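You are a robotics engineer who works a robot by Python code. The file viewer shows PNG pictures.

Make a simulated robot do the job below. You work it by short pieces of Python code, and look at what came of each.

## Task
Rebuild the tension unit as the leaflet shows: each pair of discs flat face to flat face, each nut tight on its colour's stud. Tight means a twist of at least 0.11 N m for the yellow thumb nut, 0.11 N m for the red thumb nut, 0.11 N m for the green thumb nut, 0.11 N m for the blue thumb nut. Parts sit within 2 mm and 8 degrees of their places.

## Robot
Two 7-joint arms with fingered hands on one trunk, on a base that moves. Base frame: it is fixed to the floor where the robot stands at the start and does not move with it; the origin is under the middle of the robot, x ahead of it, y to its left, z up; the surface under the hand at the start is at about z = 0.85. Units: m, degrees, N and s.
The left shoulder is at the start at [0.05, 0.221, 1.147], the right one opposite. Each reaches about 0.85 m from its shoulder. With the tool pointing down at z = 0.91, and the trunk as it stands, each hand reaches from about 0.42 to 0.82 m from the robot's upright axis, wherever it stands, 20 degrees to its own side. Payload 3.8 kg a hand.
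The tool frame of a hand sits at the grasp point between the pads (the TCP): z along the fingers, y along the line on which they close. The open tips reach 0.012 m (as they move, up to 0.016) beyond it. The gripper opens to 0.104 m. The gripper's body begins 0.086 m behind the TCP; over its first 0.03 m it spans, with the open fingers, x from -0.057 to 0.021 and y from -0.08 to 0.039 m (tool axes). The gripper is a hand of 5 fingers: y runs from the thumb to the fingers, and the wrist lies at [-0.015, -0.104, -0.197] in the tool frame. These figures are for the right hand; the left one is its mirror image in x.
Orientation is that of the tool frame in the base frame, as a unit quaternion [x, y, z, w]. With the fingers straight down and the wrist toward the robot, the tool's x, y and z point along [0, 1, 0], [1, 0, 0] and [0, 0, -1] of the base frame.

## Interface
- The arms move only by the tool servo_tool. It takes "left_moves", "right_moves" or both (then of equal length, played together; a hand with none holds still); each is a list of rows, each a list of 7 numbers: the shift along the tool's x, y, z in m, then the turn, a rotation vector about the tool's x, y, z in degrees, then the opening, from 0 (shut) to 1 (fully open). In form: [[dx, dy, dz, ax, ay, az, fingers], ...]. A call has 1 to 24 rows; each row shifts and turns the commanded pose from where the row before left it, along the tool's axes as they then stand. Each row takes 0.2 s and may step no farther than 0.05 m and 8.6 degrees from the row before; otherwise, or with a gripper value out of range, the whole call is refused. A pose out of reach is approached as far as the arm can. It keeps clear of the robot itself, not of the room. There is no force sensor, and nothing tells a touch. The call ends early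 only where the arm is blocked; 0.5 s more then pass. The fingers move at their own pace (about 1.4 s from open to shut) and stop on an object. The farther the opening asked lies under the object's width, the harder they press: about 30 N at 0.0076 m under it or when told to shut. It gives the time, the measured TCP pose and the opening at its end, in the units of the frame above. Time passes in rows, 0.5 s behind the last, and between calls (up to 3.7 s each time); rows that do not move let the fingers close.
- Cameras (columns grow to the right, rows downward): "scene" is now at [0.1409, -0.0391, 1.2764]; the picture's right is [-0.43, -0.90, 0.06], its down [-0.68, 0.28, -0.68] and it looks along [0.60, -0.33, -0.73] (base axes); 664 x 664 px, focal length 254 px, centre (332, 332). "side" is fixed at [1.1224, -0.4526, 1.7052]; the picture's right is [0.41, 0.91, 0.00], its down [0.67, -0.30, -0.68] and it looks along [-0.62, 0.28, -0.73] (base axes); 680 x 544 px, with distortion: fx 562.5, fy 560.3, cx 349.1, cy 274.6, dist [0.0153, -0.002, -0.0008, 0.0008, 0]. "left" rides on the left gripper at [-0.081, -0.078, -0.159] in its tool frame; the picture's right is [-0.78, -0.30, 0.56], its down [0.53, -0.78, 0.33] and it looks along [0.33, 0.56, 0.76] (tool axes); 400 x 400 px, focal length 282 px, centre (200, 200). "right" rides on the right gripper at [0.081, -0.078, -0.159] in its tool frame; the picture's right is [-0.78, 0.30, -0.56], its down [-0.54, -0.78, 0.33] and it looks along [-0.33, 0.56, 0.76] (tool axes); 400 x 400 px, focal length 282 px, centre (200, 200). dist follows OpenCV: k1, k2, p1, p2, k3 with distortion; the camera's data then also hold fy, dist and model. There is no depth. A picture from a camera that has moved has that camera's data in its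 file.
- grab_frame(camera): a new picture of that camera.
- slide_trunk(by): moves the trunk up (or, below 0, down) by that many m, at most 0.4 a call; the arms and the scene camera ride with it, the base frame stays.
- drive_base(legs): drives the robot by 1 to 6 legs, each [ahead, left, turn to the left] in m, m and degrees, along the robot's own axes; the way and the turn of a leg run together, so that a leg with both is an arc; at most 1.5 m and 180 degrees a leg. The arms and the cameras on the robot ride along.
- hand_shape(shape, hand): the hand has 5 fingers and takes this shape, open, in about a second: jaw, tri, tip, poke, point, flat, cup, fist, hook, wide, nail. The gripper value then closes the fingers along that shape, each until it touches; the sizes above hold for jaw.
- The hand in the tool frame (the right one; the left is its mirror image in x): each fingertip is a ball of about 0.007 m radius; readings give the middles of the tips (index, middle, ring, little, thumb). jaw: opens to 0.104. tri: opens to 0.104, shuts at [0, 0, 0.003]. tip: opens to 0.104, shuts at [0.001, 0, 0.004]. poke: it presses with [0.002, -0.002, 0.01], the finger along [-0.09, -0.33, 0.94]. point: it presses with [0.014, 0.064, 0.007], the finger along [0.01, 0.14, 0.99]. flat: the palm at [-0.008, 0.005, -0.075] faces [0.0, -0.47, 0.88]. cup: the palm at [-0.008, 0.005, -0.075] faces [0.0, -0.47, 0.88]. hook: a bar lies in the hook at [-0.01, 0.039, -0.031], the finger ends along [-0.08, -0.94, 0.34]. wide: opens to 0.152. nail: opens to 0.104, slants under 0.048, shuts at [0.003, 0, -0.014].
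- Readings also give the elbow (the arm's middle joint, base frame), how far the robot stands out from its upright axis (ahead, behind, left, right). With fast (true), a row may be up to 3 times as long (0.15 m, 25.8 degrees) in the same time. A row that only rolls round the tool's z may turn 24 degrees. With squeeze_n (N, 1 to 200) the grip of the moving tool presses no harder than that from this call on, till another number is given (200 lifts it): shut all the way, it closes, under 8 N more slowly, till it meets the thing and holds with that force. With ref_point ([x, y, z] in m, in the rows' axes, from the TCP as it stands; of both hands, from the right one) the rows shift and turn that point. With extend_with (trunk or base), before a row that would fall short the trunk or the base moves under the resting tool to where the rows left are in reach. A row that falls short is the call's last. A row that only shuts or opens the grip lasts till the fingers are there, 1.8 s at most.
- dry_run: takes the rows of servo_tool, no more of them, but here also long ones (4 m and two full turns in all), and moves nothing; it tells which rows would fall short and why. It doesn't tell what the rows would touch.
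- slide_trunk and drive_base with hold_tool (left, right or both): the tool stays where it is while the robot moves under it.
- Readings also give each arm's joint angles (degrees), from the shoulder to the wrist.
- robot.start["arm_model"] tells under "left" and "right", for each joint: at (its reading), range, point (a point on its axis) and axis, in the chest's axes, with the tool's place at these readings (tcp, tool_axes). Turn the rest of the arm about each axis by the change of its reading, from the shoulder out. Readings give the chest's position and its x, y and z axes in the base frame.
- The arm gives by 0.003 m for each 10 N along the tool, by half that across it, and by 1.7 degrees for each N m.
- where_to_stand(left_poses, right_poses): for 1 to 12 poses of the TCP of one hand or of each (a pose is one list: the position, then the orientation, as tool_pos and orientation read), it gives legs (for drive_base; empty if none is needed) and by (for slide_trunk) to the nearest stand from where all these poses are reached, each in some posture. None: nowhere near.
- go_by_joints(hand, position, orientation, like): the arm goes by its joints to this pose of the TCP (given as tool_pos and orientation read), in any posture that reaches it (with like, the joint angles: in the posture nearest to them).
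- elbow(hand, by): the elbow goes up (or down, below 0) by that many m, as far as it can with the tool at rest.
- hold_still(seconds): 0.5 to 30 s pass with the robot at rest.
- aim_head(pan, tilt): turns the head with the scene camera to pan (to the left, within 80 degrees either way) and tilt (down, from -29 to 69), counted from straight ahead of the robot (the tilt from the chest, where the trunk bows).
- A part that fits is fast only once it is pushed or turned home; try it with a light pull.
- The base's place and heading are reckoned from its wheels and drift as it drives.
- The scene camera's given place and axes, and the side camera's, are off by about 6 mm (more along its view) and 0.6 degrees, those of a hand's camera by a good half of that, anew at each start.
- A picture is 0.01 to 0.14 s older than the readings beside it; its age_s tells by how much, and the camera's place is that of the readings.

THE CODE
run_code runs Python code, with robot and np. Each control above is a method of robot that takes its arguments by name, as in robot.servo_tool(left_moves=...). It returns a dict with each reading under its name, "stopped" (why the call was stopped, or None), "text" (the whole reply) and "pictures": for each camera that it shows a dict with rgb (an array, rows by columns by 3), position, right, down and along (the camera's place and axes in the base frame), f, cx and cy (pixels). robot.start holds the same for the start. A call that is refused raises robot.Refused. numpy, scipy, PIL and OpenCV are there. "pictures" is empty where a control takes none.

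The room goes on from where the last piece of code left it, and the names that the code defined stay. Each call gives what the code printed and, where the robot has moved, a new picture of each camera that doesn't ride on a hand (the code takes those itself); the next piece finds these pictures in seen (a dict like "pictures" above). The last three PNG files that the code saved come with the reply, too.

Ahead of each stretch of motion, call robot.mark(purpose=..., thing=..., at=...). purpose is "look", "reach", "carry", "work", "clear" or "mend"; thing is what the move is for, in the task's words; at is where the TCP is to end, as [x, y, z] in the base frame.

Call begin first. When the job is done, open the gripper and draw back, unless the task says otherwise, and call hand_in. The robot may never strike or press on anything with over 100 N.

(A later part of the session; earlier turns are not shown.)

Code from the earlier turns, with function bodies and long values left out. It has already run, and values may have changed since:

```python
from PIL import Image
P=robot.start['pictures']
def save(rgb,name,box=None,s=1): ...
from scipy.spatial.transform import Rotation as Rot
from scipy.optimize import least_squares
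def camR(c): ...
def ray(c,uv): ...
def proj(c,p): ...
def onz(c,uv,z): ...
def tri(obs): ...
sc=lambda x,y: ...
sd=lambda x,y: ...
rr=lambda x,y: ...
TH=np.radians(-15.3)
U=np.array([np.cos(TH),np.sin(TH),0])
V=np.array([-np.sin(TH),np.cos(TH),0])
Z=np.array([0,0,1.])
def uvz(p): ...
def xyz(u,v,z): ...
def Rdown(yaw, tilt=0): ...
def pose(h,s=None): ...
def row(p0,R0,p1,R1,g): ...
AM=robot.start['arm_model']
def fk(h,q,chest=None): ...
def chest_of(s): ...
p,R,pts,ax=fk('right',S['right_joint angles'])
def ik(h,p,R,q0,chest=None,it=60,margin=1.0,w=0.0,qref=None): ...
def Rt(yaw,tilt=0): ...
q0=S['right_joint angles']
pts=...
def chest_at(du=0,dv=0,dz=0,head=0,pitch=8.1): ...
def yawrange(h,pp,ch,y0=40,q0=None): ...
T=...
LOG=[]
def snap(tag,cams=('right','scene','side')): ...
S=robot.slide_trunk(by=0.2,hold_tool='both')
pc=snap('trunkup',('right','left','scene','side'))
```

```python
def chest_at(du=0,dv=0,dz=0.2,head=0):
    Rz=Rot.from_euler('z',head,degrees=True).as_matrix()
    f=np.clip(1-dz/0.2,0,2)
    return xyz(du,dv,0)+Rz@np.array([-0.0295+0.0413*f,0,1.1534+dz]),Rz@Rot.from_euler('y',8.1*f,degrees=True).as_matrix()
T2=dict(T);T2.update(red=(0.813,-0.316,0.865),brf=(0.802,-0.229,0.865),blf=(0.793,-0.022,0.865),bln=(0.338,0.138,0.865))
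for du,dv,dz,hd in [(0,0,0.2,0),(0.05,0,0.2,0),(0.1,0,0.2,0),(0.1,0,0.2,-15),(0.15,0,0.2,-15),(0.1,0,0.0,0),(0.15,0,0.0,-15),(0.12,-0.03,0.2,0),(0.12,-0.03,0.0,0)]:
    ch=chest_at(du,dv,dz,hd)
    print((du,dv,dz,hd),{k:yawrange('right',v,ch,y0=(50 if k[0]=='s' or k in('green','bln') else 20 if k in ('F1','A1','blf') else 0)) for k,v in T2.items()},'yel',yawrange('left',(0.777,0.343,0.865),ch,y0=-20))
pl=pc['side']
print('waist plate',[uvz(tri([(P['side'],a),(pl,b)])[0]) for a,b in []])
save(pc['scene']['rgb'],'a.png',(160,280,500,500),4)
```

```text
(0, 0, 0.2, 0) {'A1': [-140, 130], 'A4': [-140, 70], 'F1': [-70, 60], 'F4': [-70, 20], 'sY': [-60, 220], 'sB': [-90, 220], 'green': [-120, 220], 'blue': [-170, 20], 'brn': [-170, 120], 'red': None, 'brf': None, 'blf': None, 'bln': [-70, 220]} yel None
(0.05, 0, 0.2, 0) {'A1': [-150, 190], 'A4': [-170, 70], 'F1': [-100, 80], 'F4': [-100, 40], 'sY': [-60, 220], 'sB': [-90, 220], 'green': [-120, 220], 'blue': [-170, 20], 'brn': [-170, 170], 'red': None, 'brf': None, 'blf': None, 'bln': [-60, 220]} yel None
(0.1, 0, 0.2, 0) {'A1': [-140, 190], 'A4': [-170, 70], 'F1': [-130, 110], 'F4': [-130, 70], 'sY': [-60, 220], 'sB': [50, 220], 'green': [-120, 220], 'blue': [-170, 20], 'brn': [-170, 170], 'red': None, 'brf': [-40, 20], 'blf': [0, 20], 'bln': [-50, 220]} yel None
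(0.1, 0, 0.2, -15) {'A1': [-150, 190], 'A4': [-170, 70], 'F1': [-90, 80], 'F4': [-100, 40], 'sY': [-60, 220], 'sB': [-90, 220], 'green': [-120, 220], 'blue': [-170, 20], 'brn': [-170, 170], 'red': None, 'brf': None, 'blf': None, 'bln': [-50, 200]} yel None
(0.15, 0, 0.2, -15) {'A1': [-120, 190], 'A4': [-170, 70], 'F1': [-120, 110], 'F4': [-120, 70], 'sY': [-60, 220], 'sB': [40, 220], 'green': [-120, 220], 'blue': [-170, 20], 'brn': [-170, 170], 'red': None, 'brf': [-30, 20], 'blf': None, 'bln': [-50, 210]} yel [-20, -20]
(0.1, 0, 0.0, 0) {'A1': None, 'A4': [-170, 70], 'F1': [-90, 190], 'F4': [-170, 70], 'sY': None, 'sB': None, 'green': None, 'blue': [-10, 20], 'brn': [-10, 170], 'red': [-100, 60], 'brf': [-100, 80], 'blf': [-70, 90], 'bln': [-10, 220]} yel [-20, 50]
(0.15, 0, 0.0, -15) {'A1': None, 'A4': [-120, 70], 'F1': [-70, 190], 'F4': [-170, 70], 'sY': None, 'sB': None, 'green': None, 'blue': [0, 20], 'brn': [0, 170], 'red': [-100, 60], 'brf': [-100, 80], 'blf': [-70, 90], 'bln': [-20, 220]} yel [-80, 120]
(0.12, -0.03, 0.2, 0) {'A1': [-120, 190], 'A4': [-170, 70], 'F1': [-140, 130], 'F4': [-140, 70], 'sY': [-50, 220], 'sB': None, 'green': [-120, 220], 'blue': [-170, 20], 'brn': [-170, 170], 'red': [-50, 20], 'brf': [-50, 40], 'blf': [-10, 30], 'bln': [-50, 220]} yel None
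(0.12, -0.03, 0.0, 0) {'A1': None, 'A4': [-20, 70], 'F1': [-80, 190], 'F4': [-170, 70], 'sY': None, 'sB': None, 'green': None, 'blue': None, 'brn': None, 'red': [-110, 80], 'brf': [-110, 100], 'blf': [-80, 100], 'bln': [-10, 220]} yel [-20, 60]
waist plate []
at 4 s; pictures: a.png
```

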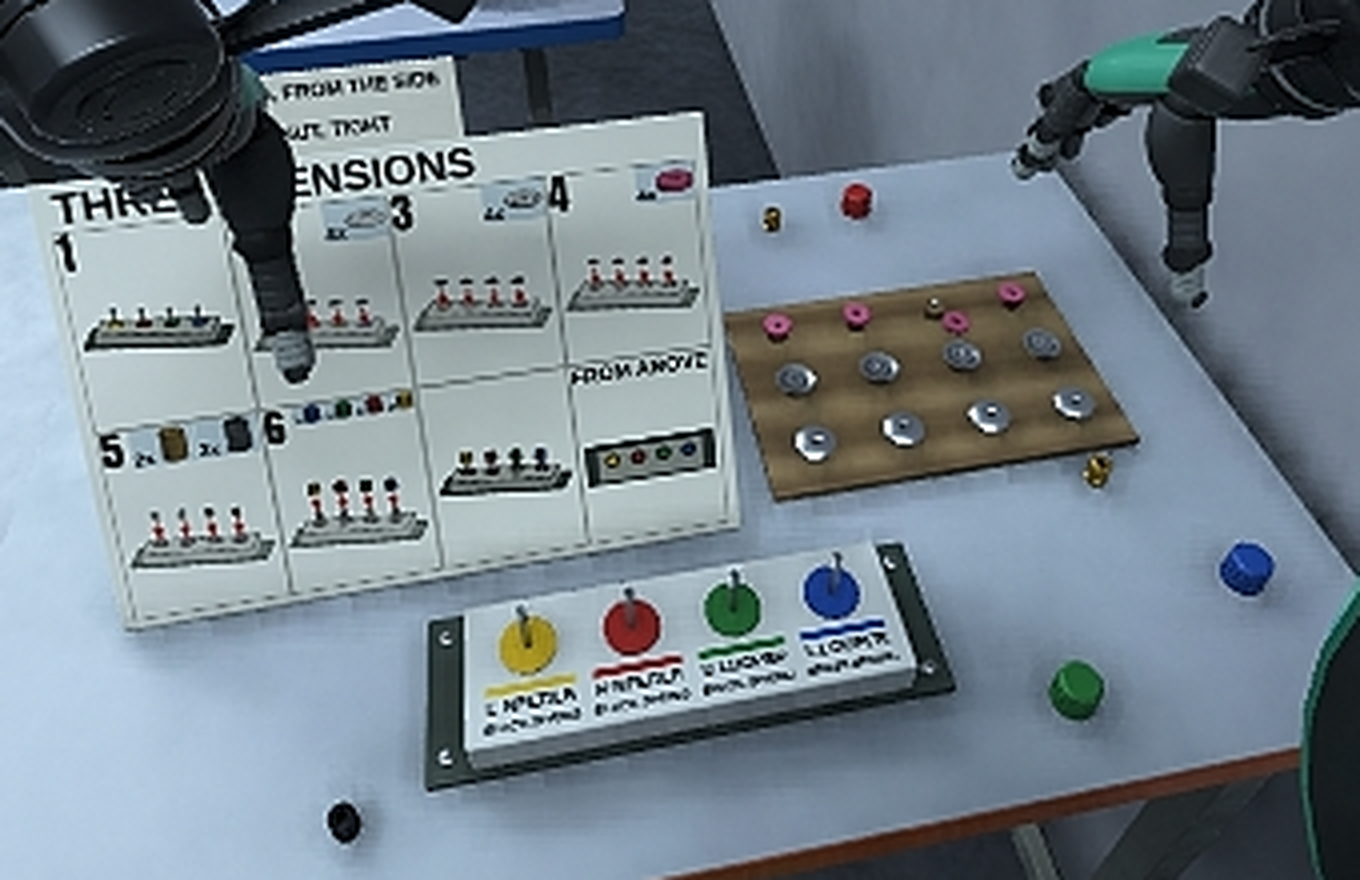

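```python
def rect_pts(a,b,c,n=24):
    a,b,c=map(np.array,(a,b,c));s,t=np.meshgrid(np.linspace(0,1,n),np.linspace(0,1,n))
    return a+s.reshape(-1,1)*(b-a)+t.reshape(-1,1)*(c-a)
OB_uvz=np.r_[rect_pts((0.493,-0.127,0.85),(0.493,0.291,0.85),(0.632,-0.127,1.116),40),rect_pts((0.67,0.04,0.85),(0.67,0.277,0.85),(0.793,0.04,1.084),30)]
OB=OB_uvz[:,:1]*U+OB_uvz[:,1:2]*V+OB_uvz[:,2:]*Z
def segd(a,b,Pn):
    d=b-a;t=np.clip((Pn-a)@d/(d@d+1e-12),0,1);return np.linalg.norm(Pn-a-t[:,None]*d,axis=1).min()
def caps(h,q,ch=None):
    p,R,pts,ax=fk(h,q,ch);m=1 if h=='right' else -1
    tl=lambda x,y,z:p+R@np.array([m*x,y,z])
    return dict(upper=(pts[1],pts[3],0.06),elbow=(pts[3],pts[4],0.06),fore=(pts[4],pts[5],0.042),wrist=(pts[5]-0.03*ax[5],pts[5]+0.03*ax[5],0.05),
      hand=(pts[5],tl(-0.015,0.0,-0.08),0.04),fing=(tl(-0.04,0.035,-0.05),tl(0.005,0.035,-0.05),0.02),cam=(tl(0.081,-0.078,-0.159),tl(0.09,-0.09,-0.175),0.025))
def clear(h,q,ch=None):
    out={}
    for k,(a,b,r) in caps(h,q,ch).items():
        out[k]=min(segd(a,b,OB)-r,min(a@V,b@V)+0.59-r, min([ (x[2]-0.85-r) if x@U>0.274 else np.hypot(0.274-x@U,max(x[2]-0.85,0))-r for x in (a,b)]))
    k=min(out,key=out.get);return round(out[k],3),k
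def Rt2(yaw,tilt=0,roll=0): return Rt(yaw,tilt)@Rot.from_euler('y',roll,degrees=True).as_matrix()
for du,dv,dz,hd in [(0.12,0,0.0,-15),(0.12,-0.02,0.0,-15),(0.15,-0.02,0.0,-15),(0.12,0,0.1,-15)]:
    ch=chest_at(du,dv,dz,hd);print(du,dv,dz,hd)
    for yaw,tilt,roll in [(45,0,0),(60,0,0),(75,0,0),(45,20,0),(60,15,0),(60,25,0),(75,20,0),(90,20,0),(90,20,-15),(90,20,15)]:
        q,e,pts=ik('right',xyz(0.793,-0.022,0.865),Rt2(yaw,tilt,roll),[40,55,0,70,70,-80,-50],ch,it=100,margin=3)
        print('  ',yaw,tilt,roll,round(e,3),np.round(q),clear('right',q,ch))
ch=chest_at(0.12,0,0.2,-15)
print({k:yawrange('right',v,ch,y0=(50 if k[0]=='s' or k in('green','bln') else 20 if k in ('F1','A1','blf') else 0)) for k,v in T2.items()})
print('knee',uvz(tri([(P['side'],(392,213)),(P['scene'],(358,530))])[0]),tri([(P['side'],(392,213)),(P['scene'],(358,530))])[1])
for z in (0.6,0.7,0.8): print(z,onz(P['side'],(345,218),z),onz(P['scene'],(320,545),z))
save(P['scene']['rgb'],'a.png',(150,420,500,664),3)
save(P['side']['rgb'],'b.png',(220,80,460,260),4)
```

```text
0.12 0 0.0 -15
   45 0 0 0.0 [ 65.   6. -36.  56.  46. -68. -20.] (np.float64(0.001), 'fore')
   60 0 0 0.0 [ 70.   4. -35.  45.  56. -71. -41.] (np.float64(0.009), 'fore')
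   75 0 0 0.0 [ 82.  -3. -34.  19.  65. -73. -67.] (np.float64(-0.001), 'fore')
   45 20 0 0.0 [ 50.  12. -28.  72.  51. -53. -26.] (np.float64(0.025), 'cam')
   60 15 0 0.0 [ 60.   9. -28.  57.  64. -63. -47.] (np.float64(0.039), 'cam')
   60 25 0 0.0 [ 54.  10. -23.  60.  70. -58. -54.] (np.float64(0.04), 'cam')
   75 20 0 0.0 [ 68.   5. -24.  36.  77. -71. -73.] (np.float64(0.041), 'elbow')
   90 20 0 0.027 [ 77.   2. -26.  20.  81. -81. -89.] (np.float64(0.031), 'elbow')
   90 20 -15 0.0 [ 65.   7. -25.  42.  79. -71. -88.] (np.float64(0.048), 'elbow')
   90 20 15 0.074 [ 84.  -2. -26.   5.  80. -91. -87.] (np.float64(0.025), 'elbow')
0.12 -0.02 0.0 -15
   45 0 0 0.0 [ 66.   4. -37.  54.  45. -67. -19.] (np.float64(0.003), 'fore')
   60 0 0 0.0 [ 71.   2. -36.  42.  56. -69. -40.] (np.float64(0.012), 'fore')
   75 0 0 0.002 [ 85.  -7. -33.  11.  65. -70. -69.] (np.float64(-0.003), 'fore')
   45 20 0 0.0 [ 51.  10. -30.  71.  49. -52. -24.] (np.float64(0.025), 'cam')
   60 15 0 0.0 [ 60.   7. -29.  56.  63. -62. -45.] (np.float64(0.039), 'cam')
   60 25 0 0.0 [ 54.   8. -24.  60.  69. -57. -53.] (np.float64(0.04), 'cam')
   75 20 0 0.0 [ 69.   3. -25.  35.  76. -69. -73.] (np.float64(0.047), 'elbow')
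   90 20 0 0.028 [ 77.  -0. -27.  20.  81. -80. -88.] (np.float64(0.038), 'elbow')
   90 20 -15 0.0 [ 66.   5. -26.  41.  79. -69. -88.] (np.float64(0.051), 'fing')
   90 20 15 0.075 [ 84.  -3. -26.   5.  80. -89. -86.] (np.float64(0.032), 'elbow')
0.15 -0.02 0.0 -15
   45 0 0 0.0 [ 61.   8. -38.  67.  43. -71. -13.] (np.float64(0.015), 'fore')
   60 0 0 0.0 [ 64.   7. -37.  58.  54. -73. -33.] (np.float64(0.028), 'fore')
   75 0 0 0.0 [ 70.   3. -36.  45.  63. -77. -53.] (np.float64(0.025), 'elbow')
   45 20 0 0.0 [ 46.  13. -30.  81.  46. -54. -19.] (np.float64(0.025), 'cam')
   60 15 0 0.0 [ 54.  11. -30.  68.  61. -63. -39.] (np.float64(0.039), 'cam')
   60 25 0 0.0 [ 48.  11. -25.  71.  67. -57. -47.] (np.float64(0.034), 'upper')
   75 20 0 0.0 [ 59.   8. -26.  54.  75. -70. -64.] (np.float64(0.05), 'hand')
   90 20 0 0.0 [ 78.  -1. -26.  15.  82. -80. -91.] (np.float64(0.032), 'elbow')
   90 20 -15 0.0 [ 58.   9. -27.  57.  78. -70. -80.] (np.float64(0.051), 'fing')
   90 20 15 0.049 [ 83.  -3. -27.   5.  82. -90. -87.] (np.float64(0.024), 'elbow')
0.12 0 0.1 -15
   45 0 0 0.0 [ 65.  -3. -33.  25.  49. -51. -37.] (np.float64(-0.028), 'fore')
   60 0 0 0.016 [ 67.  -0. -42.  24.  66. -55. -54.] (np.float64(-0.014), 'fore')
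   75 0 0 0.043 [ 68.  -3. -37.  20.  66. -65. -71.] (np.float64(-0.016), 'fore')
   45 20 0 0.0 [ 47.   5. -26.  49.  59. -41. -47.] (np.float64(0.009), 'fore')
   60 15 0 0.0 [ 65.  -2. -23.  16.  72. -51. -76.] (np.float64(0.011), 'fore')
   60 25 0 0.0 [ 59.   0. -18.  23.  80. -51. -85.] (np.float64(0.03), 'fore')
   75 20 0 0.038 [ 63.   1. -25.  20.  80. -64. -89.] (np.float64(0.025), 'fore')
   90 20 0 0.072 [  70.   -2.  -26.    8.   81.  -74. -102.] (np.float64(0.02), 'fing')
   90 20 -15 0.03 [  61.    1.  -26.   22.   83.  -64. -106.] (np.float64(0.028), 'fore')
   90 20 15 0.119 [ 72.  -2. -26.   5.  78. -85. -94.] (np.float64(0.024), 'cam')
{'A1': [-130, 190], 'A4': [-170, 70], 'F1': [-100, 90], 'F4': [-110, 50], 'sY': [-60, 220], 'sB': [10, 220], 'green': [-120, 220], 'blue': [-170, 20], 'brn': [-170, 170], 'red': None, 'brf': None, 'blf': None, 'bln': [-50, 210]}
knee [0.2051 0.0232 0.8672] [92.8, 92.8]
0.6 [-0.0393  0.0543  0.6   ] [ 0.1683 -0.0708  0.6   ]
0.7 [0.0658 0.0084 0.7   ] [ 0.1643 -0.0661  0.7   ]
0.8 [ 0.1709 -0.0374  0.8   ] [ 0.1602 -0.0614  0.8   ]
at 4 s; pictures: a.png, b.png
```

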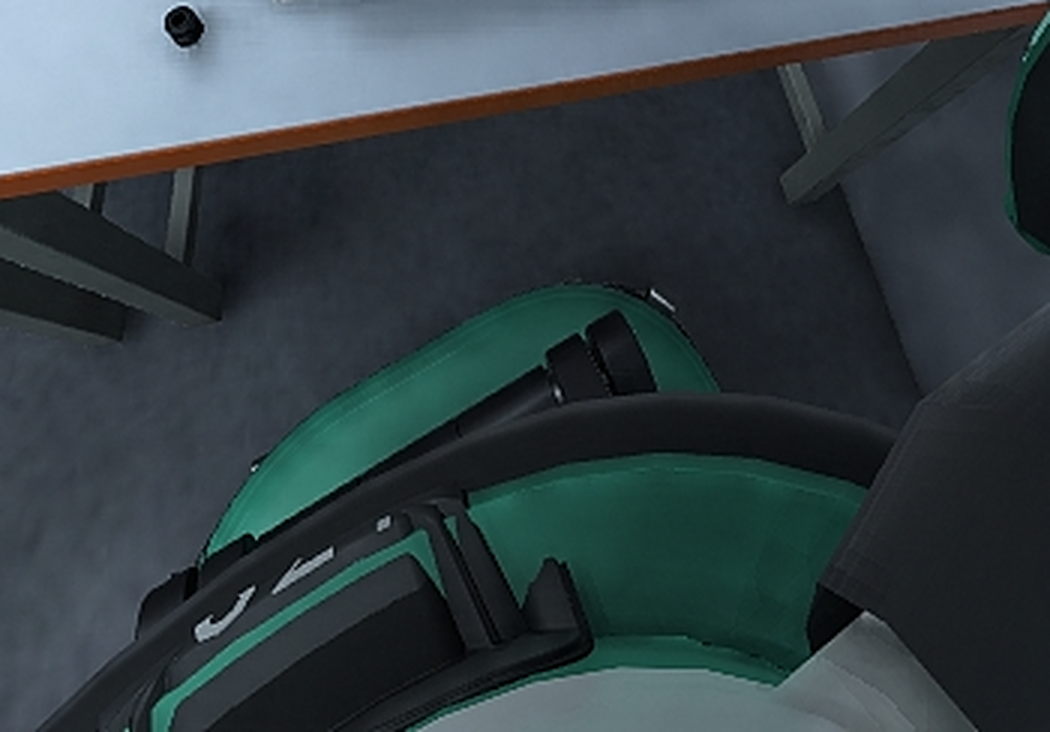

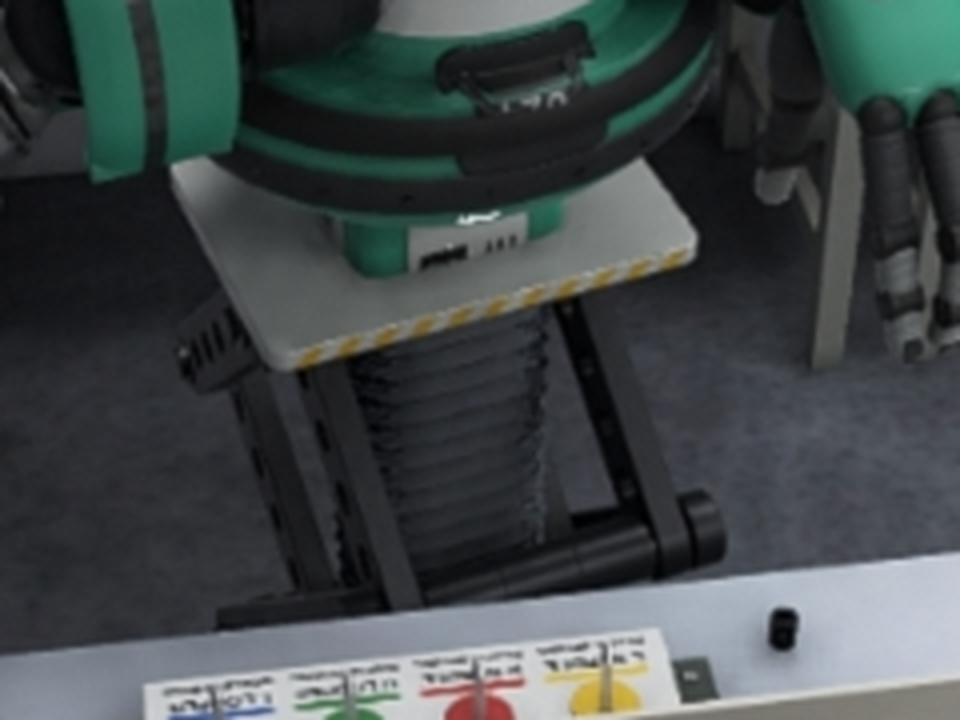

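```python
print('knee L',tri([(P['side'],(397.5,211)),(P['scene'],(203,618))]))
print('knee R',tri([(P['side'],(277,236)),(P['scene'],(358,537))]))
def ony(c,uv,y):
    o,d=ray(c,uv); return o+d*(y-o[1])/d[1]
# symmetric pairs in the side picture: same x,z and opposite y
def sym(c,a,b):
    f=lambda p:np.r_[proj(c,[p[0],p[1],p[2]])-a,proj(c,[p[0],-p[1],p[2]])-b]
    r=least_squares(f,[0.1,0.1,0.8]);return r.x,r.fun
print('plate low',sym(P['side'],(220+697/4,80+245/4),(220+280/4,80+365/4)))
save(pc['side']['rgb'],'b.png',(220,10,460,260),4)
```

```text
knee L (array([0.1609, 0.1103, 0.7617]), [3.7, 3.7])
knee R (array([ 0.1305, -0.1612,  0.7484]), [39.6, 39.6])
plate low (array([0.0792, 0.1379, 0.9117]), array([ 0.3529,  1.3487, -0.3318, -1.2754]))
at 4 s; pictures: b.png
```

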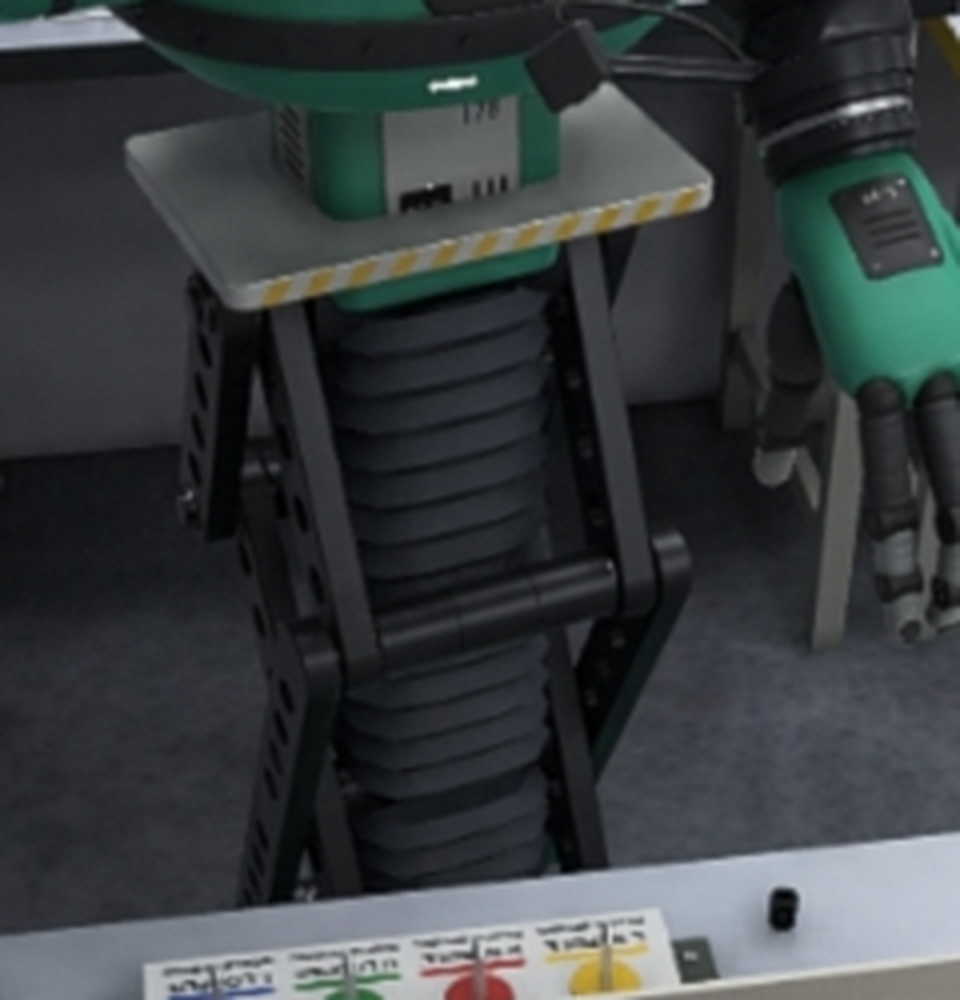

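```python
print('knee high',sym(pc['side'],(220+678/4,10+565/4),(220+312/4,10+655/4)))
print('plate high',sym(pc['side'],(220+712/4,10+185/4),(220+238/4,10+300/4)))
for uv in [(10,502),(250,470),(490,427)]: print('edge',uvz(onz(P['scene'],uv,0.85)))
print('legs',[uvz(onz(P['scene'],uv,0)) for uv in [(222,525),(413,485)]])
print('base front',[onz(P['scene'],uv,0.25) for uv in [(280,545),(345,514),(385,545)]])
```

```text
knee high (array([0.0864, 0.1203, 0.8982]), array([-0.2151, -0.8115,  0.2039,  0.773 ]))
plate high (array([0.067 , 0.1392, 1.1233]), array([ 0.3493,  1.6149, -0.3239, -1.5162]))
edge [0.2829 0.3838 0.85  ]
edge [0.2718 0.0755 0.85  ]
edge [ 0.2751 -0.3353  0.85  ]
legs [array([0.3388, 0.3269, 0.    ]), array([ 0.3442, -0.4849,  0.    ])]
base front [array([0.235 , 0.0239, 0.25  ]), array([ 0.2196, -0.1941,  0.25  ]), array([ 0.0956, -0.2714,  0.25  ])]
at 4 s; pictures: none, as the robot has not moved
```

```python
robot.mark(purpose='reach',thing='first lower disc (stand square to the table)',at=list(np.round(xyz(0.453,-0.428,1.136),3)))
S=robot.drive_base(legs=[[0.094,-0.012,-15.1]])
print(S['text'])
pc=snap('drove',('right','left','scene','side'))
save(pc['left']['rgb'],'a.png',None,2.5);save(pc['right']['rgb'],'b.png',None,2.5)
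```

```text
time_s: 5.5
left_tool_pos: [0.5369, -0.1577, 1.1821]
left_orientation: [0.793, 0.609, -0.001, -0.001]
left_gripper_width: 0.1037
left_shape: jaw
left_fingertips: [[-0.0061, 0.0577, 0.0029], [0.0101, 0.0592, 0.0038], [0.0277, 0.0607, 0.0007], [0.0428, 0.0563, -0.0191], [-0.0001, -0.0592, 0.0013]]
left_joint angles: [79.5, 24.4, -75.7, 108.3, 47.0, -95.0, 76.2]
left_elbow: [0.4475, 0.2084, 1.3101]
right_tool_pos: [0.3269, -0.5319, 1.1364]
right_orientation: [0.793, 0.609, 0.0, -0.001]
right_gripper_width: 0.1036
right_shape: jaw
right_fingertips: [[0.0062, 0.0577, 0.0032], [-0.0112, 0.059, 0.0039], [-0.0288, 0.059, 0.0003], [-0.0432, 0.0569, -0.0183], [-0.0008, -0.0591, 0.0019]]
right_joint angles: [-11.1, 38.0, 38.2, 127.2, 51.7, -93.0, -0.9]
right_elbow: [-0.025, -0.4212, 1.1347]
trunk travel left (down, up): [-0.426, 0.03]
robot x, y, heading: [0.088, -0.0236, -15.1]
stands out: [0.541, 0.387, 0.376, 0.491]
chest position: [0.0642, -0.0163, 1.3578]
chest axes: [[0.9659, -0.2588, -0.0043], [0.2588, 0.9659, 0.0005], [0.004, -0.0016, 1.0]]
head pan, tilt: [-25.7, 39.5]
at 6 s; pictures: scene, side, a.png, b.png
```

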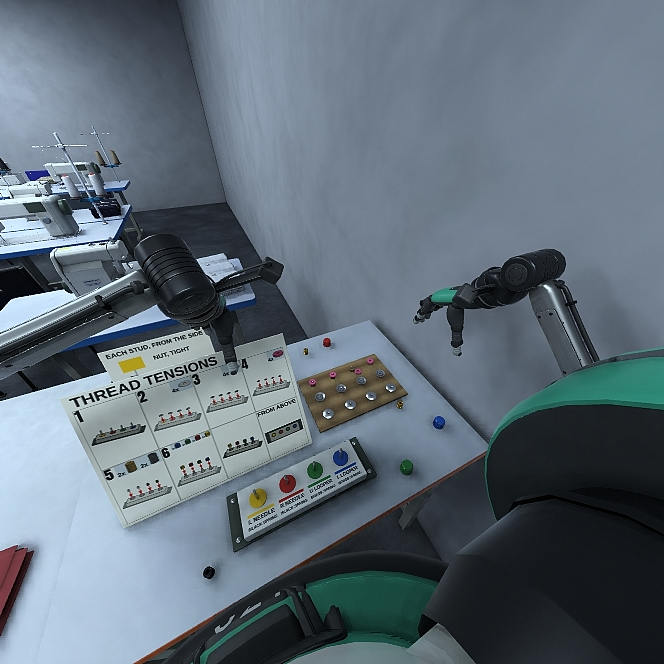

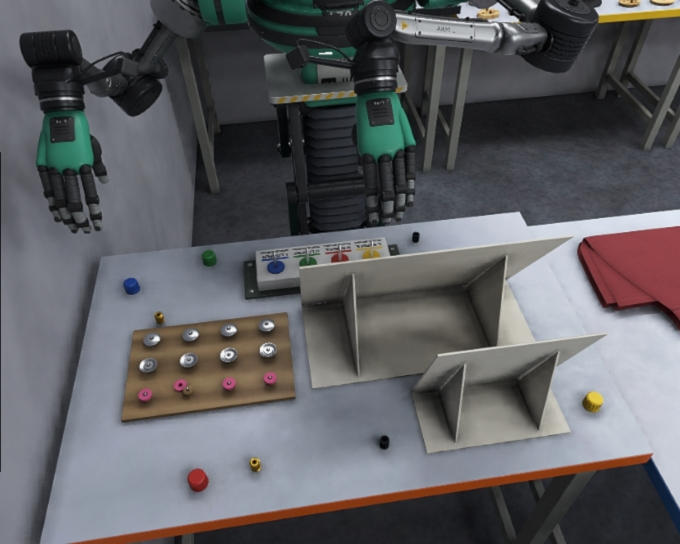

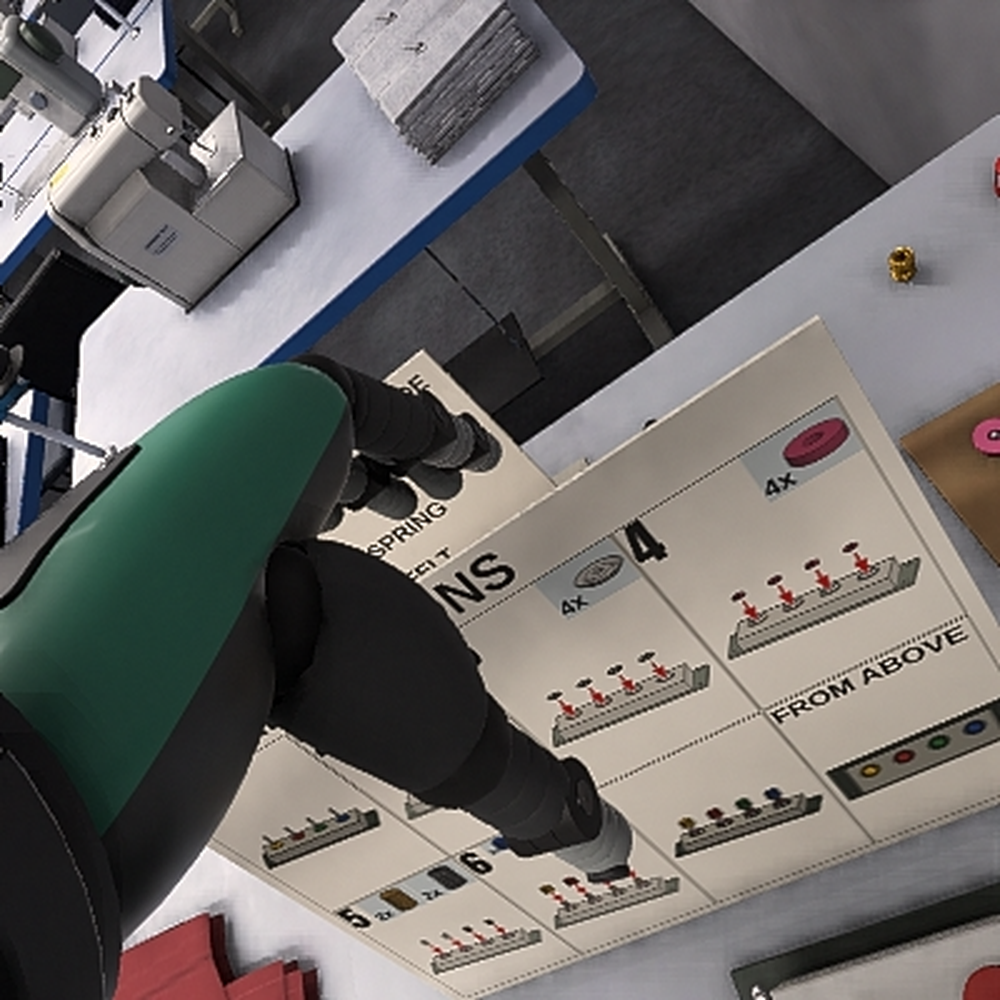

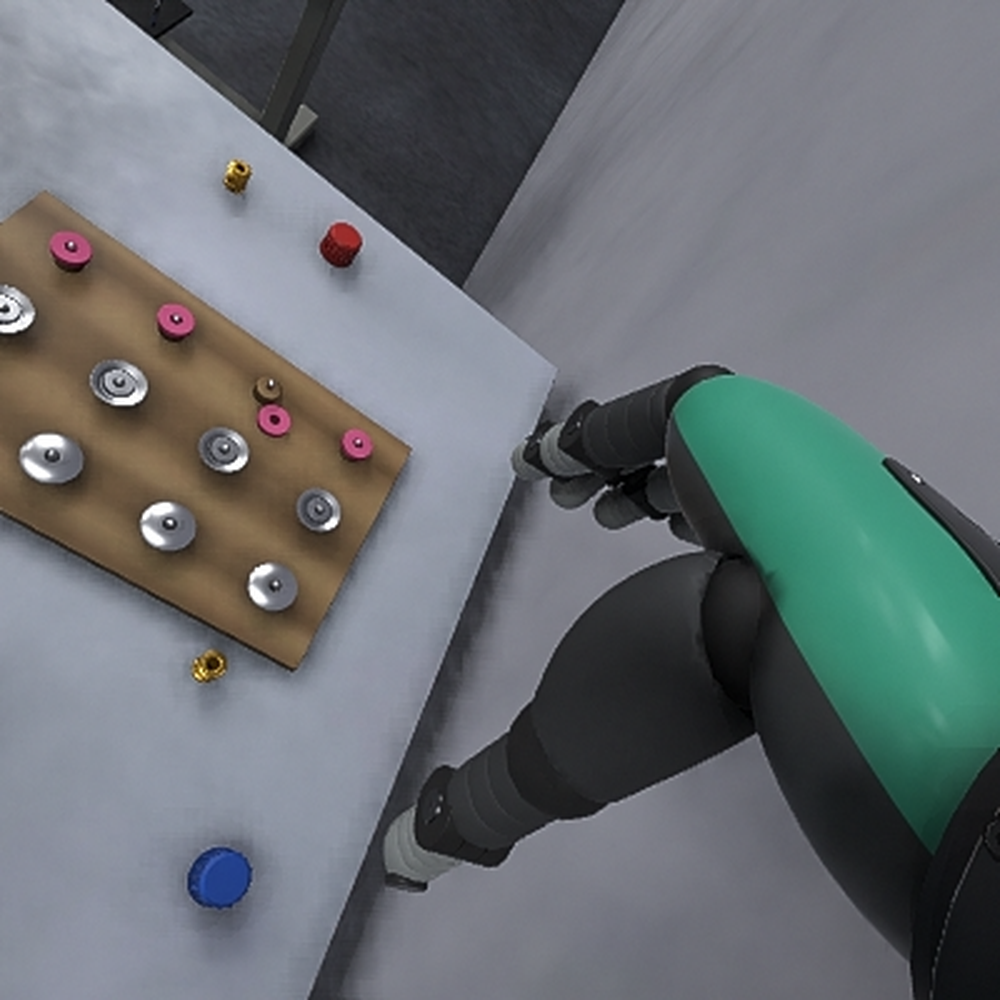

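```python
from PIL import ImageDraw
def toolR(s,h='right'): return Rot.from_quat(s[h+'_orientation']).as_matrix()
for h in ('right','left'):
  for tag,s,pp in LOG:
    c=pp[h];p,R=pose(h,s)
    print(h,tag,R.T@(c['position']-p),Rot.from_matrix(R.T@camR(c)).as_rotvec(degrees=True))
def zoom(c,box,s,name,marks=(),circles=(),gamma=1.0,interp=Image.BICUBIC):
    a=np.asarray(c['rgb']).astype(float)/255
    im=Image.fromarray((255*a**gamma).astype(np.uint8)).crop(box);im=im.resize((im.width*s,im.height*s),interp)
    d=ImageDraw.Draw(im)
    f=lambda uv:((uv[0]-box[0])*s,(uv[1]-box[1])*s)
    for uv in marks:
        x,y=f(uv);d.line([x-5,y,x+5,y],fill=(255,0,0));d.line([x,y-5,x,y+5],fill=(255,0,0))
    for poly in circles:
        d.line([f(u) for u in poly]+[f(poly[0])],fill=(0,255,0))
    if name: im.save(name)
    return im
def ballpoly(c,p,r):
    d=p-c['position'];d/=np.linalg.norm(d);a=np.cross(d,[0.3,0.2,1]);a/=np.linalg.norm(a);b=np.cross(d,a)
    t=np.linspace(0,2*np.pi,40,endpoint=False)[:,None]
    return proj(c,p+r*(np.cos(t)*a+np.sin(t)*b))
c=pc['right'];p,R=pose('right')
tips=[p+R@np.array(t) for t in S['right_fingertips']]
zoom(c,(190,140,290,230),10,'a.png',[proj(c,t) for t in tips],[ballpoly(c,t,0.007) for t in tips],gamma=0.7)
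zoom(c,(130,290,230,380),10,'b.png',[proj(c,t) for t in tips],[ballpoly(c,t,0.007) for t in tips],gamma=0.7)
```

```text
right start [ 0.0814 -0.0804 -0.1591] [-38.6853  38.4089 143.7058]
right trunkup [ 0.0814 -0.0797 -0.1586] [-38.583   38.5891 143.5991]
right drove [ 0.0824 -0.0796 -0.1584] [-38.6147  38.4869 143.5828]
left start [-0.0806 -0.0782 -0.1566] [ -38.5254  -38.5054 -143.5543]
left trunkup [-0.0814 -0.0783 -0.1584] [ -38.6454  -38.4644 -143.5912]
left drove [-0.0805 -0.0778 -0.1564] [ -38.6889  -38.6125 -143.4187]
at 6 s; pictures: a.png, b.png
```

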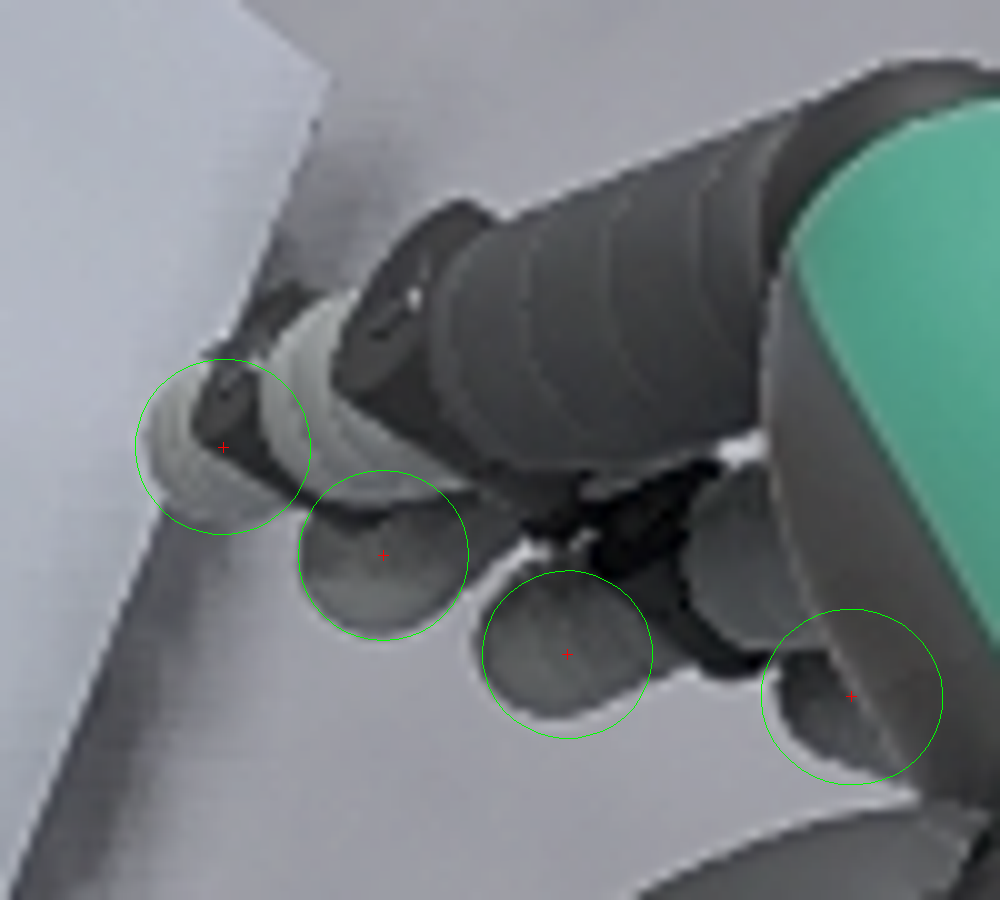

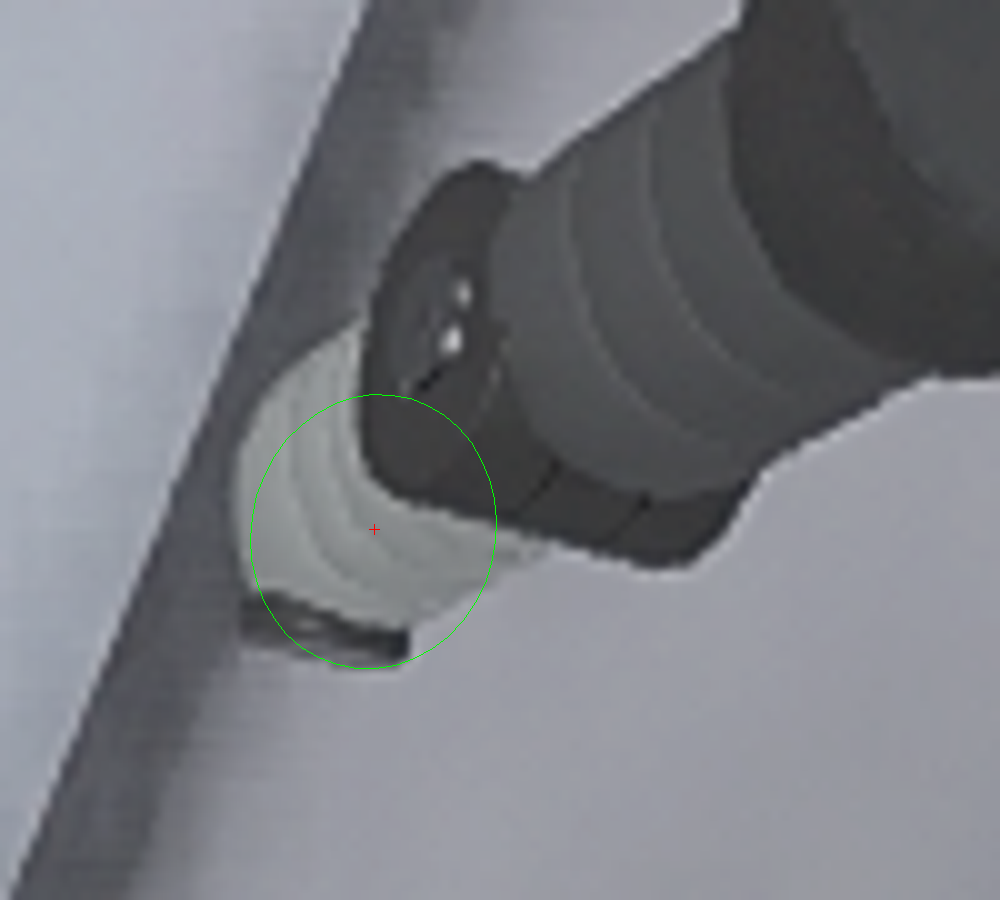

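```python
from scipy.spatial.transform import Slerp
from scipy.interpolate import CubicSpline, PchipInterpolator
CMD={h:pose(h) for h in ('left','right')}
GR={'left':1.0,'right':1.0}
def plan(h,wps,g=None,vmax=0.04,wmax=7.5,n=None,ease=True,start=None,rollmax=None):
    """wps: list of (p,R); smooth path through them; returns poses per row"""
    p0,R0=start or CMD[h]
    Ps=np.array([p0]+[w[0] for w in wps]);Rs=Rot.from_matrix(np.array([R0]+[w[1] for w in wps]))
    seg=[max(np.linalg.norm(Ps[i+1]-Ps[i])/vmax,np.degrees((Rs[i].inv()*Rs[i+1]).magnitude())/wmax,1e-3) for i in range(len(wps))]
    s=np.r_[0,np.cumsum(seg)]
    f=PchipInterpolator(s,Ps) if len(wps)>1 else (lambda t:Ps[0]+np.outer(t/s[-1],Ps[1]-Ps[0]))
    sl=Slerp(s,Rs)
    N=n or max(1,int(np.ceil(s[-1]*(1.15 if ease else 1))))
    while True:
        t=np.arange(1,N+1)/N
        if ease and N>2: t=0.65*t+0.35*(0.5-0.5*np.cos(np.pi*t))
        t=np.clip(t*s[-1],0,s[-1])
        pp=f(t);RR=sl(t).as_matrix()
        dp=np.linalg.norm(np.diff(np.r_[[p0],pp],axis=0),axis=1).max()
        Rall=Rot.from_matrix(np.r_[[R0],RR]);da=np.degrees((Rall[:-1].inv()*Rall[1:]).magnitude()).max()
        if dp<0.049 and da<(rollmax or 8.5): break
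        N+=1
    return list(zip(pp,RR))
def torows(h,poses,g=None,start=None):
    p,R=start or CMD[h];g0=GR[h];g=g0 if g is None else g;rows=[];N=len(poses)
    for i,(p1,R1) in enumerate(poses):
        gi=g[i] if hasattr(g,'__len__') else g
        rows.append([float(x) for x in row(p,R,p1,R1,gi)]);p,R=p1,R1
    return rows
def predict(h,poses,ch=None,q=None):
    q=np.array(S[h+'_joint angles'] if q is None else q);worst=(9,'');emax=0
    for p,R in poses:
        q,e,pts=ik(h,p,R,q,ch);worst=min(worst,clear(h,q,ch));emax=max(emax,e)
    return np.round(q),round(emax,4),worst
def run(right=None,left=None,gr=None,gl=None,dry=True,quiet=False,**kw):
    global S
    a={}
    if right is not None and left is not None:
        N=max(len(right),len(left));right=right+[right[-1]]*(N-len(right));left=left+[left[-1]]*(N-len(left))
    if right is not None:a['right_moves']=torows('right',right,gr)
    if left is not None:a['left_moves']=torows('left',left,gl)
    if dry:
        d=robot.dry_run(**a)
        if 'every row is in reach' not in d['text']:
            print('DRY:',d['text']);raise RuntimeError('dry run failed')
    S=robot.servo_tool(**a,**kw)
    for h,ps in (('right',right),('left',left)):
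        if ps is not None:
            CMD[h]=ps[-1];GR[h]=a[h+'_moves'][-1][-1]
            p,R=pose(h)
            if not quiet: print(h,'t',S['time_s'],'uvz',uvz(p),'err mm',np.round(1000*uvz(p-CMD[h][0]),1),'deg',np.round(Rot.from_matrix(R@CMD[h][1].T).as_rotvec(degrees=True),2),'w',S[h+'_gripper_width'],'q',S[h+'_joint angles'])
    if S['stopped']: print('STOPPED',S['stopped']);raise RuntimeError('stopped')
    return S
pr=plan('right',[(xyz(0.536,-0.196,0.95),Rt(25))])
pl_=plan('left',[(xyz(0.68,0.31,1.21),Rt(-20))])
print(len(pr),len(pl_),predict('right',pr),predict('left',pl_))
# where would card 2 show in the left picture
Mleft=pose('left')[1].T@camR(pc['left'])
def fakecam(h,p,R):
    m=1 if h=='right' else -1
    M=pose(h,LOG[2][1])[1].T@camR(LOG[2][2][h]);Rc=R@M
    return dict(position=p+R@np.array([m*0.081,-0.078,-0.159]),right=Rc[:,0],down=Rc[:,1],along=Rc[:,2],f=281.6,cx=200,cy=200)
for tp,yw in [((0.68,0.31,1.21),-20),((0.70,0.32,1.19),-30),((0.70,0.33,1.19),-10)]:
    print(proj(fakecam('left',xyz(*tp),Rt(yw)),[xyz(0.795,0.275,1.083),xyz(0.795,0.04,1.083),xyz(0.68,0.04,0.86),xyz(0.68,0.275,0.86),xyz(0.632,0.16,1.116)]).round(),predict('left',plan('left',[(xyz(*tp),Rt(yw))])))
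```

```text
9 10 (array([ -0.,  26., -10., 111.,  31., -67.,  -7.]), np.float64(0.0), (np.float64(0.03), 'fing')) (array([ 77.,  57., -64.,  83.,  79., -67.,   3.]), np.float64(0.0), (np.float64(0.101), 'fing'))
[[226. 191.]
 [355.  35.]
 [444. 163.]
 [337. 278.]
 [431. 171.]] (array([ 77.,  57., -64.,  83.,  79., -67.,   3.]), np.float64(0.0), (np.float64(0.101), 'fing'))
[[221. 196.]
 [325.  26.]
 [429. 144.]
 [347. 276.]
 [440. 132.]] (array([ 77.,  53., -63.,  71.,  87., -66., -16.]), np.float64(0.0), (np.float64(0.098), 'fing'))
[[254. 175.]
 [444.   3.]
 [512. 174.]
 [359. 283.]
 [528. 189.]] (array([ 77.,  56., -66.,  79.,  73., -65.,  12.]), np.float64(0.0), (np.float64(0.098), 'fing'))
at 6 s; pictures: none, as the robot has not moved
```

```python
robot.mark(purpose='reach',thing='first lower disc',at=list(np.round(xyz(0.536,-0.196,0.95),3)))
S=robot.hand_shape(shape='tri',hand='right')
print(S['right_fingertips'])
pr=plan('right',[(xyz(0.536,-0.196,0.95),Rt(25))],n=11)
pl_=plan('left',[(xyz(0.69,0.29,1.21),Rt(-35))],n=11)
run(pr,pl_,gr=0.48)
print(S['right_fingertips'],S['chest position'])
pc=snap('hoverA1',('right','left','scene','side'))
save(pc['left']['rgb'],'a.png',(180,0,400,300),4);save(pc['right']['rgb'],'b.png',None,2.5)
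```

```text
[[0.0089, 0.0585, 0.0029], [-0.0091, 0.0589, 0.0048], [-0.0252, -0.0073, -0.0498], [-0.0369, -0.0091, -0.0547], [-0.0008, -0.0591, 0.0019]]
right t 9.3 uvz [ 0.5349 -0.1945  0.9502] err mm [-1.1  1.5  0.2] deg [-0.16 -0.01 -0.04] w 0.05 q [0.3, 26.5, -10.6, 110.9, 30.7, -67.3, -6.2]
left t 9.3 uvz [0.6888 0.2937 1.2108] err mm [-1.2  3.7  0.8] deg [-0.22 -0.08 -0.08] w 0.1037 q [77.4, 52.2, -61.2, 74.5, 87.9, -69.9, -17.2]
[[0.0093, 0.0312, 0.004], [-0.0094, 0.0313, 0.0036], [-0.0252, -0.0072, -0.0554], [-0.0364, -0.0076, -0.0619], [0.0005, -0.034, 0.0034]] [0.0628, -0.0164, 1.3563]
at 9 s; pictures: scene, side, a.png, b.png
```

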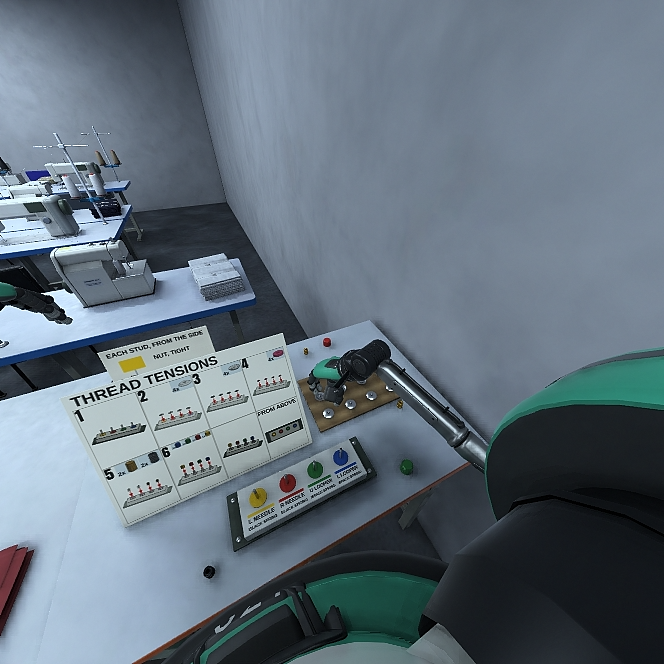

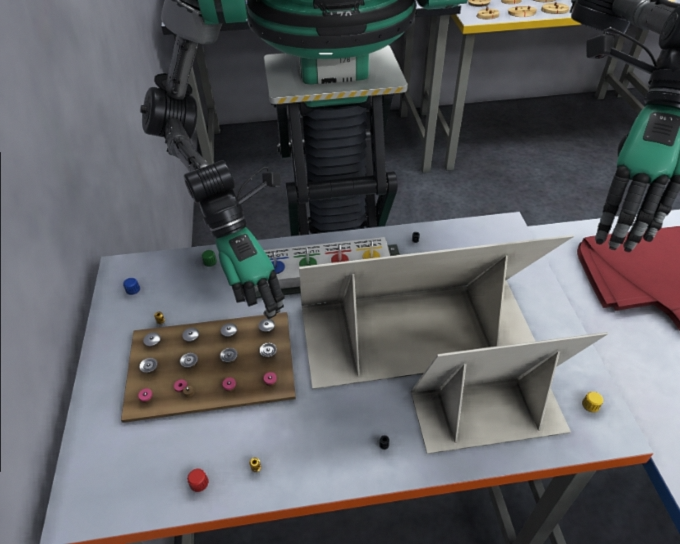

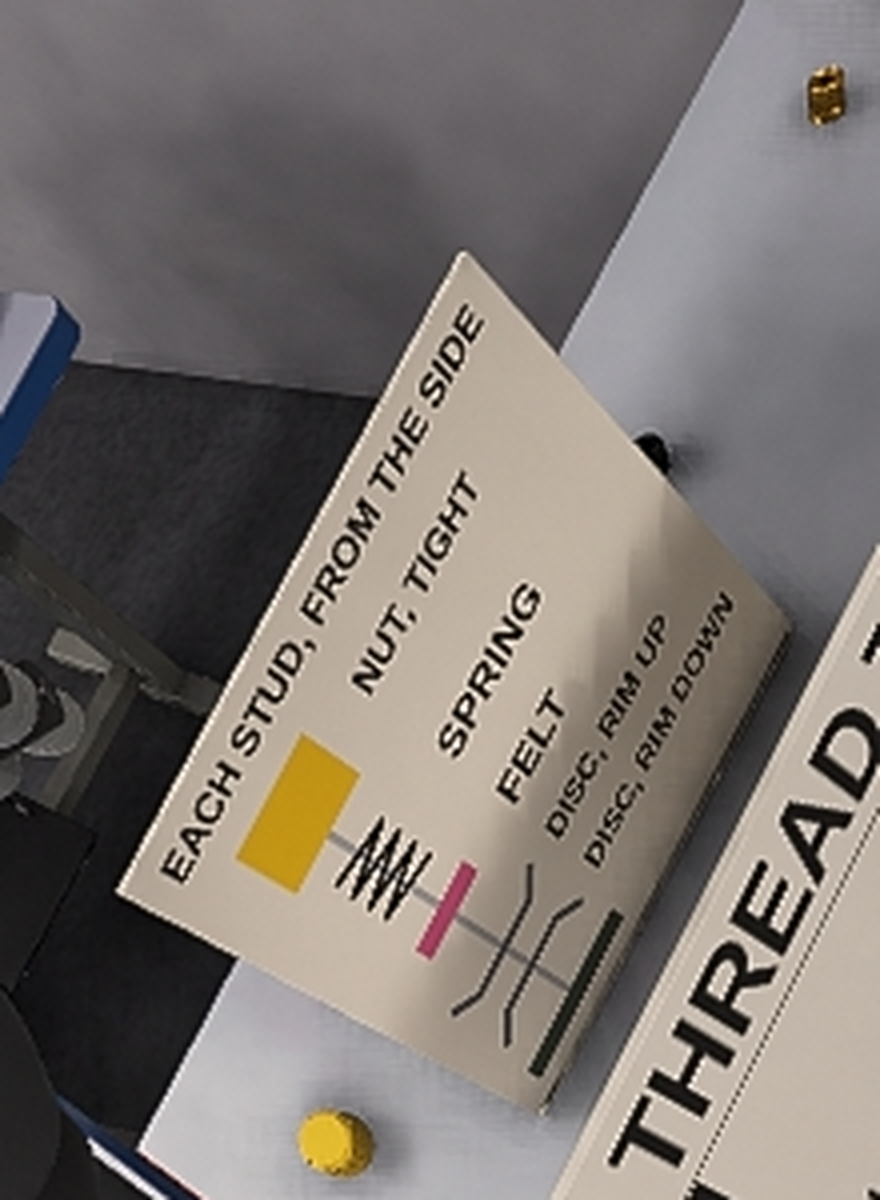

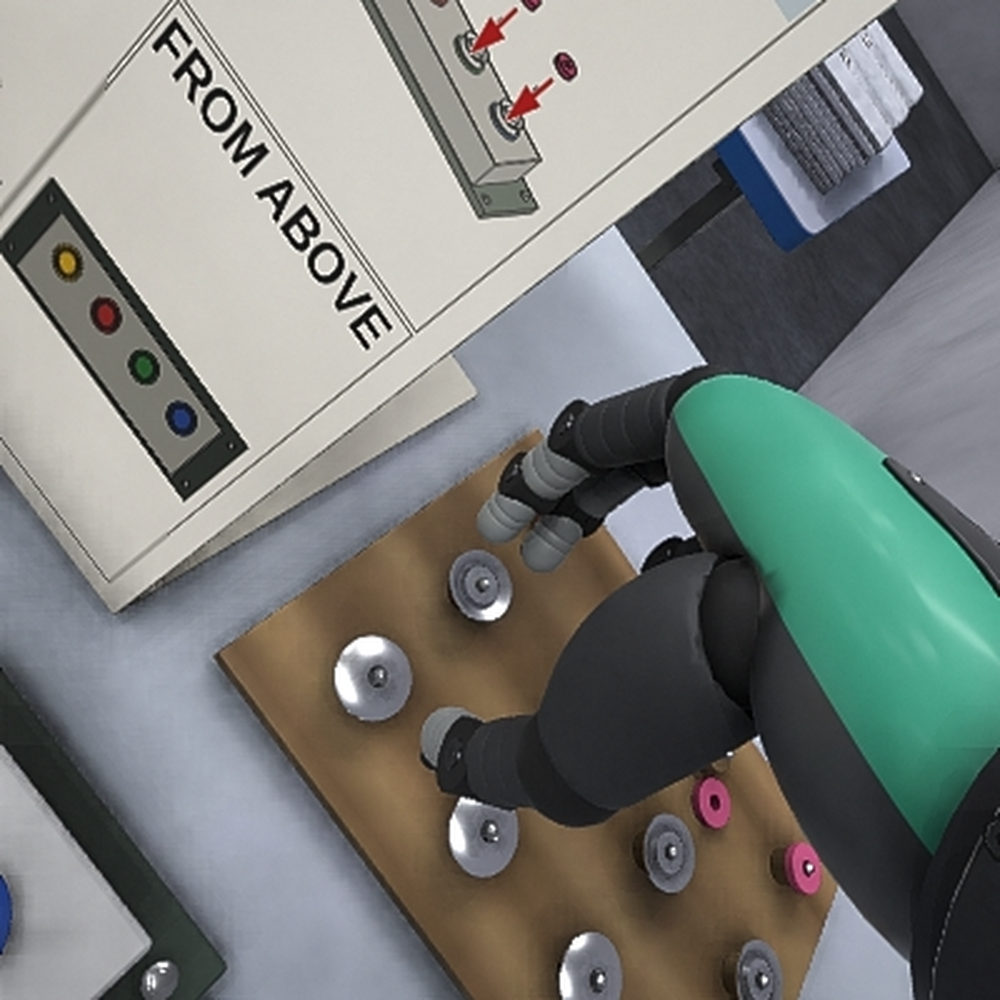

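```python
c=pc['right']
zoom(c,(120,205,230,305),10,'a.png')
zoom(c,(225,285,345,400),9,'b.png')
c2=LOG[2][2]['right']
zoom(c2,(0,50,180,290),5,'c.png')
for tag,s,pp in LOG:
    c=pp['right'];p,R=pose('right',s)
    print(tag,R.T@(c['position']-p),Rot.from_matrix(R.T@camR(c)).as_rotvec(degrees=True), R.T@(c['position']-fk('right',s['right_joint angles'],chest_of(s))[0]))
```

```text
start [ 0.0814 -0.0804 -0.1591] [-38.6853  38.4089 143.7058] [ 0.0814 -0.0802 -0.1571]
trunkup [ 0.0814 -0.0797 -0.1586] [-38.583   38.5891 143.5991] [ 0.081  -0.0793 -0.1596]
drove [ 0.0824 -0.0796 -0.1584] [-38.6147  38.4869 143.5828] [ 0.0808 -0.0792 -0.1575]
hoverA1 [ 0.0803 -0.0784 -0.1585] [-38.5947  38.4934 143.5934] [ 0.0802 -0.0794 -0.1585]
at 9 s; pictures: a.png, b.png, c.png
```

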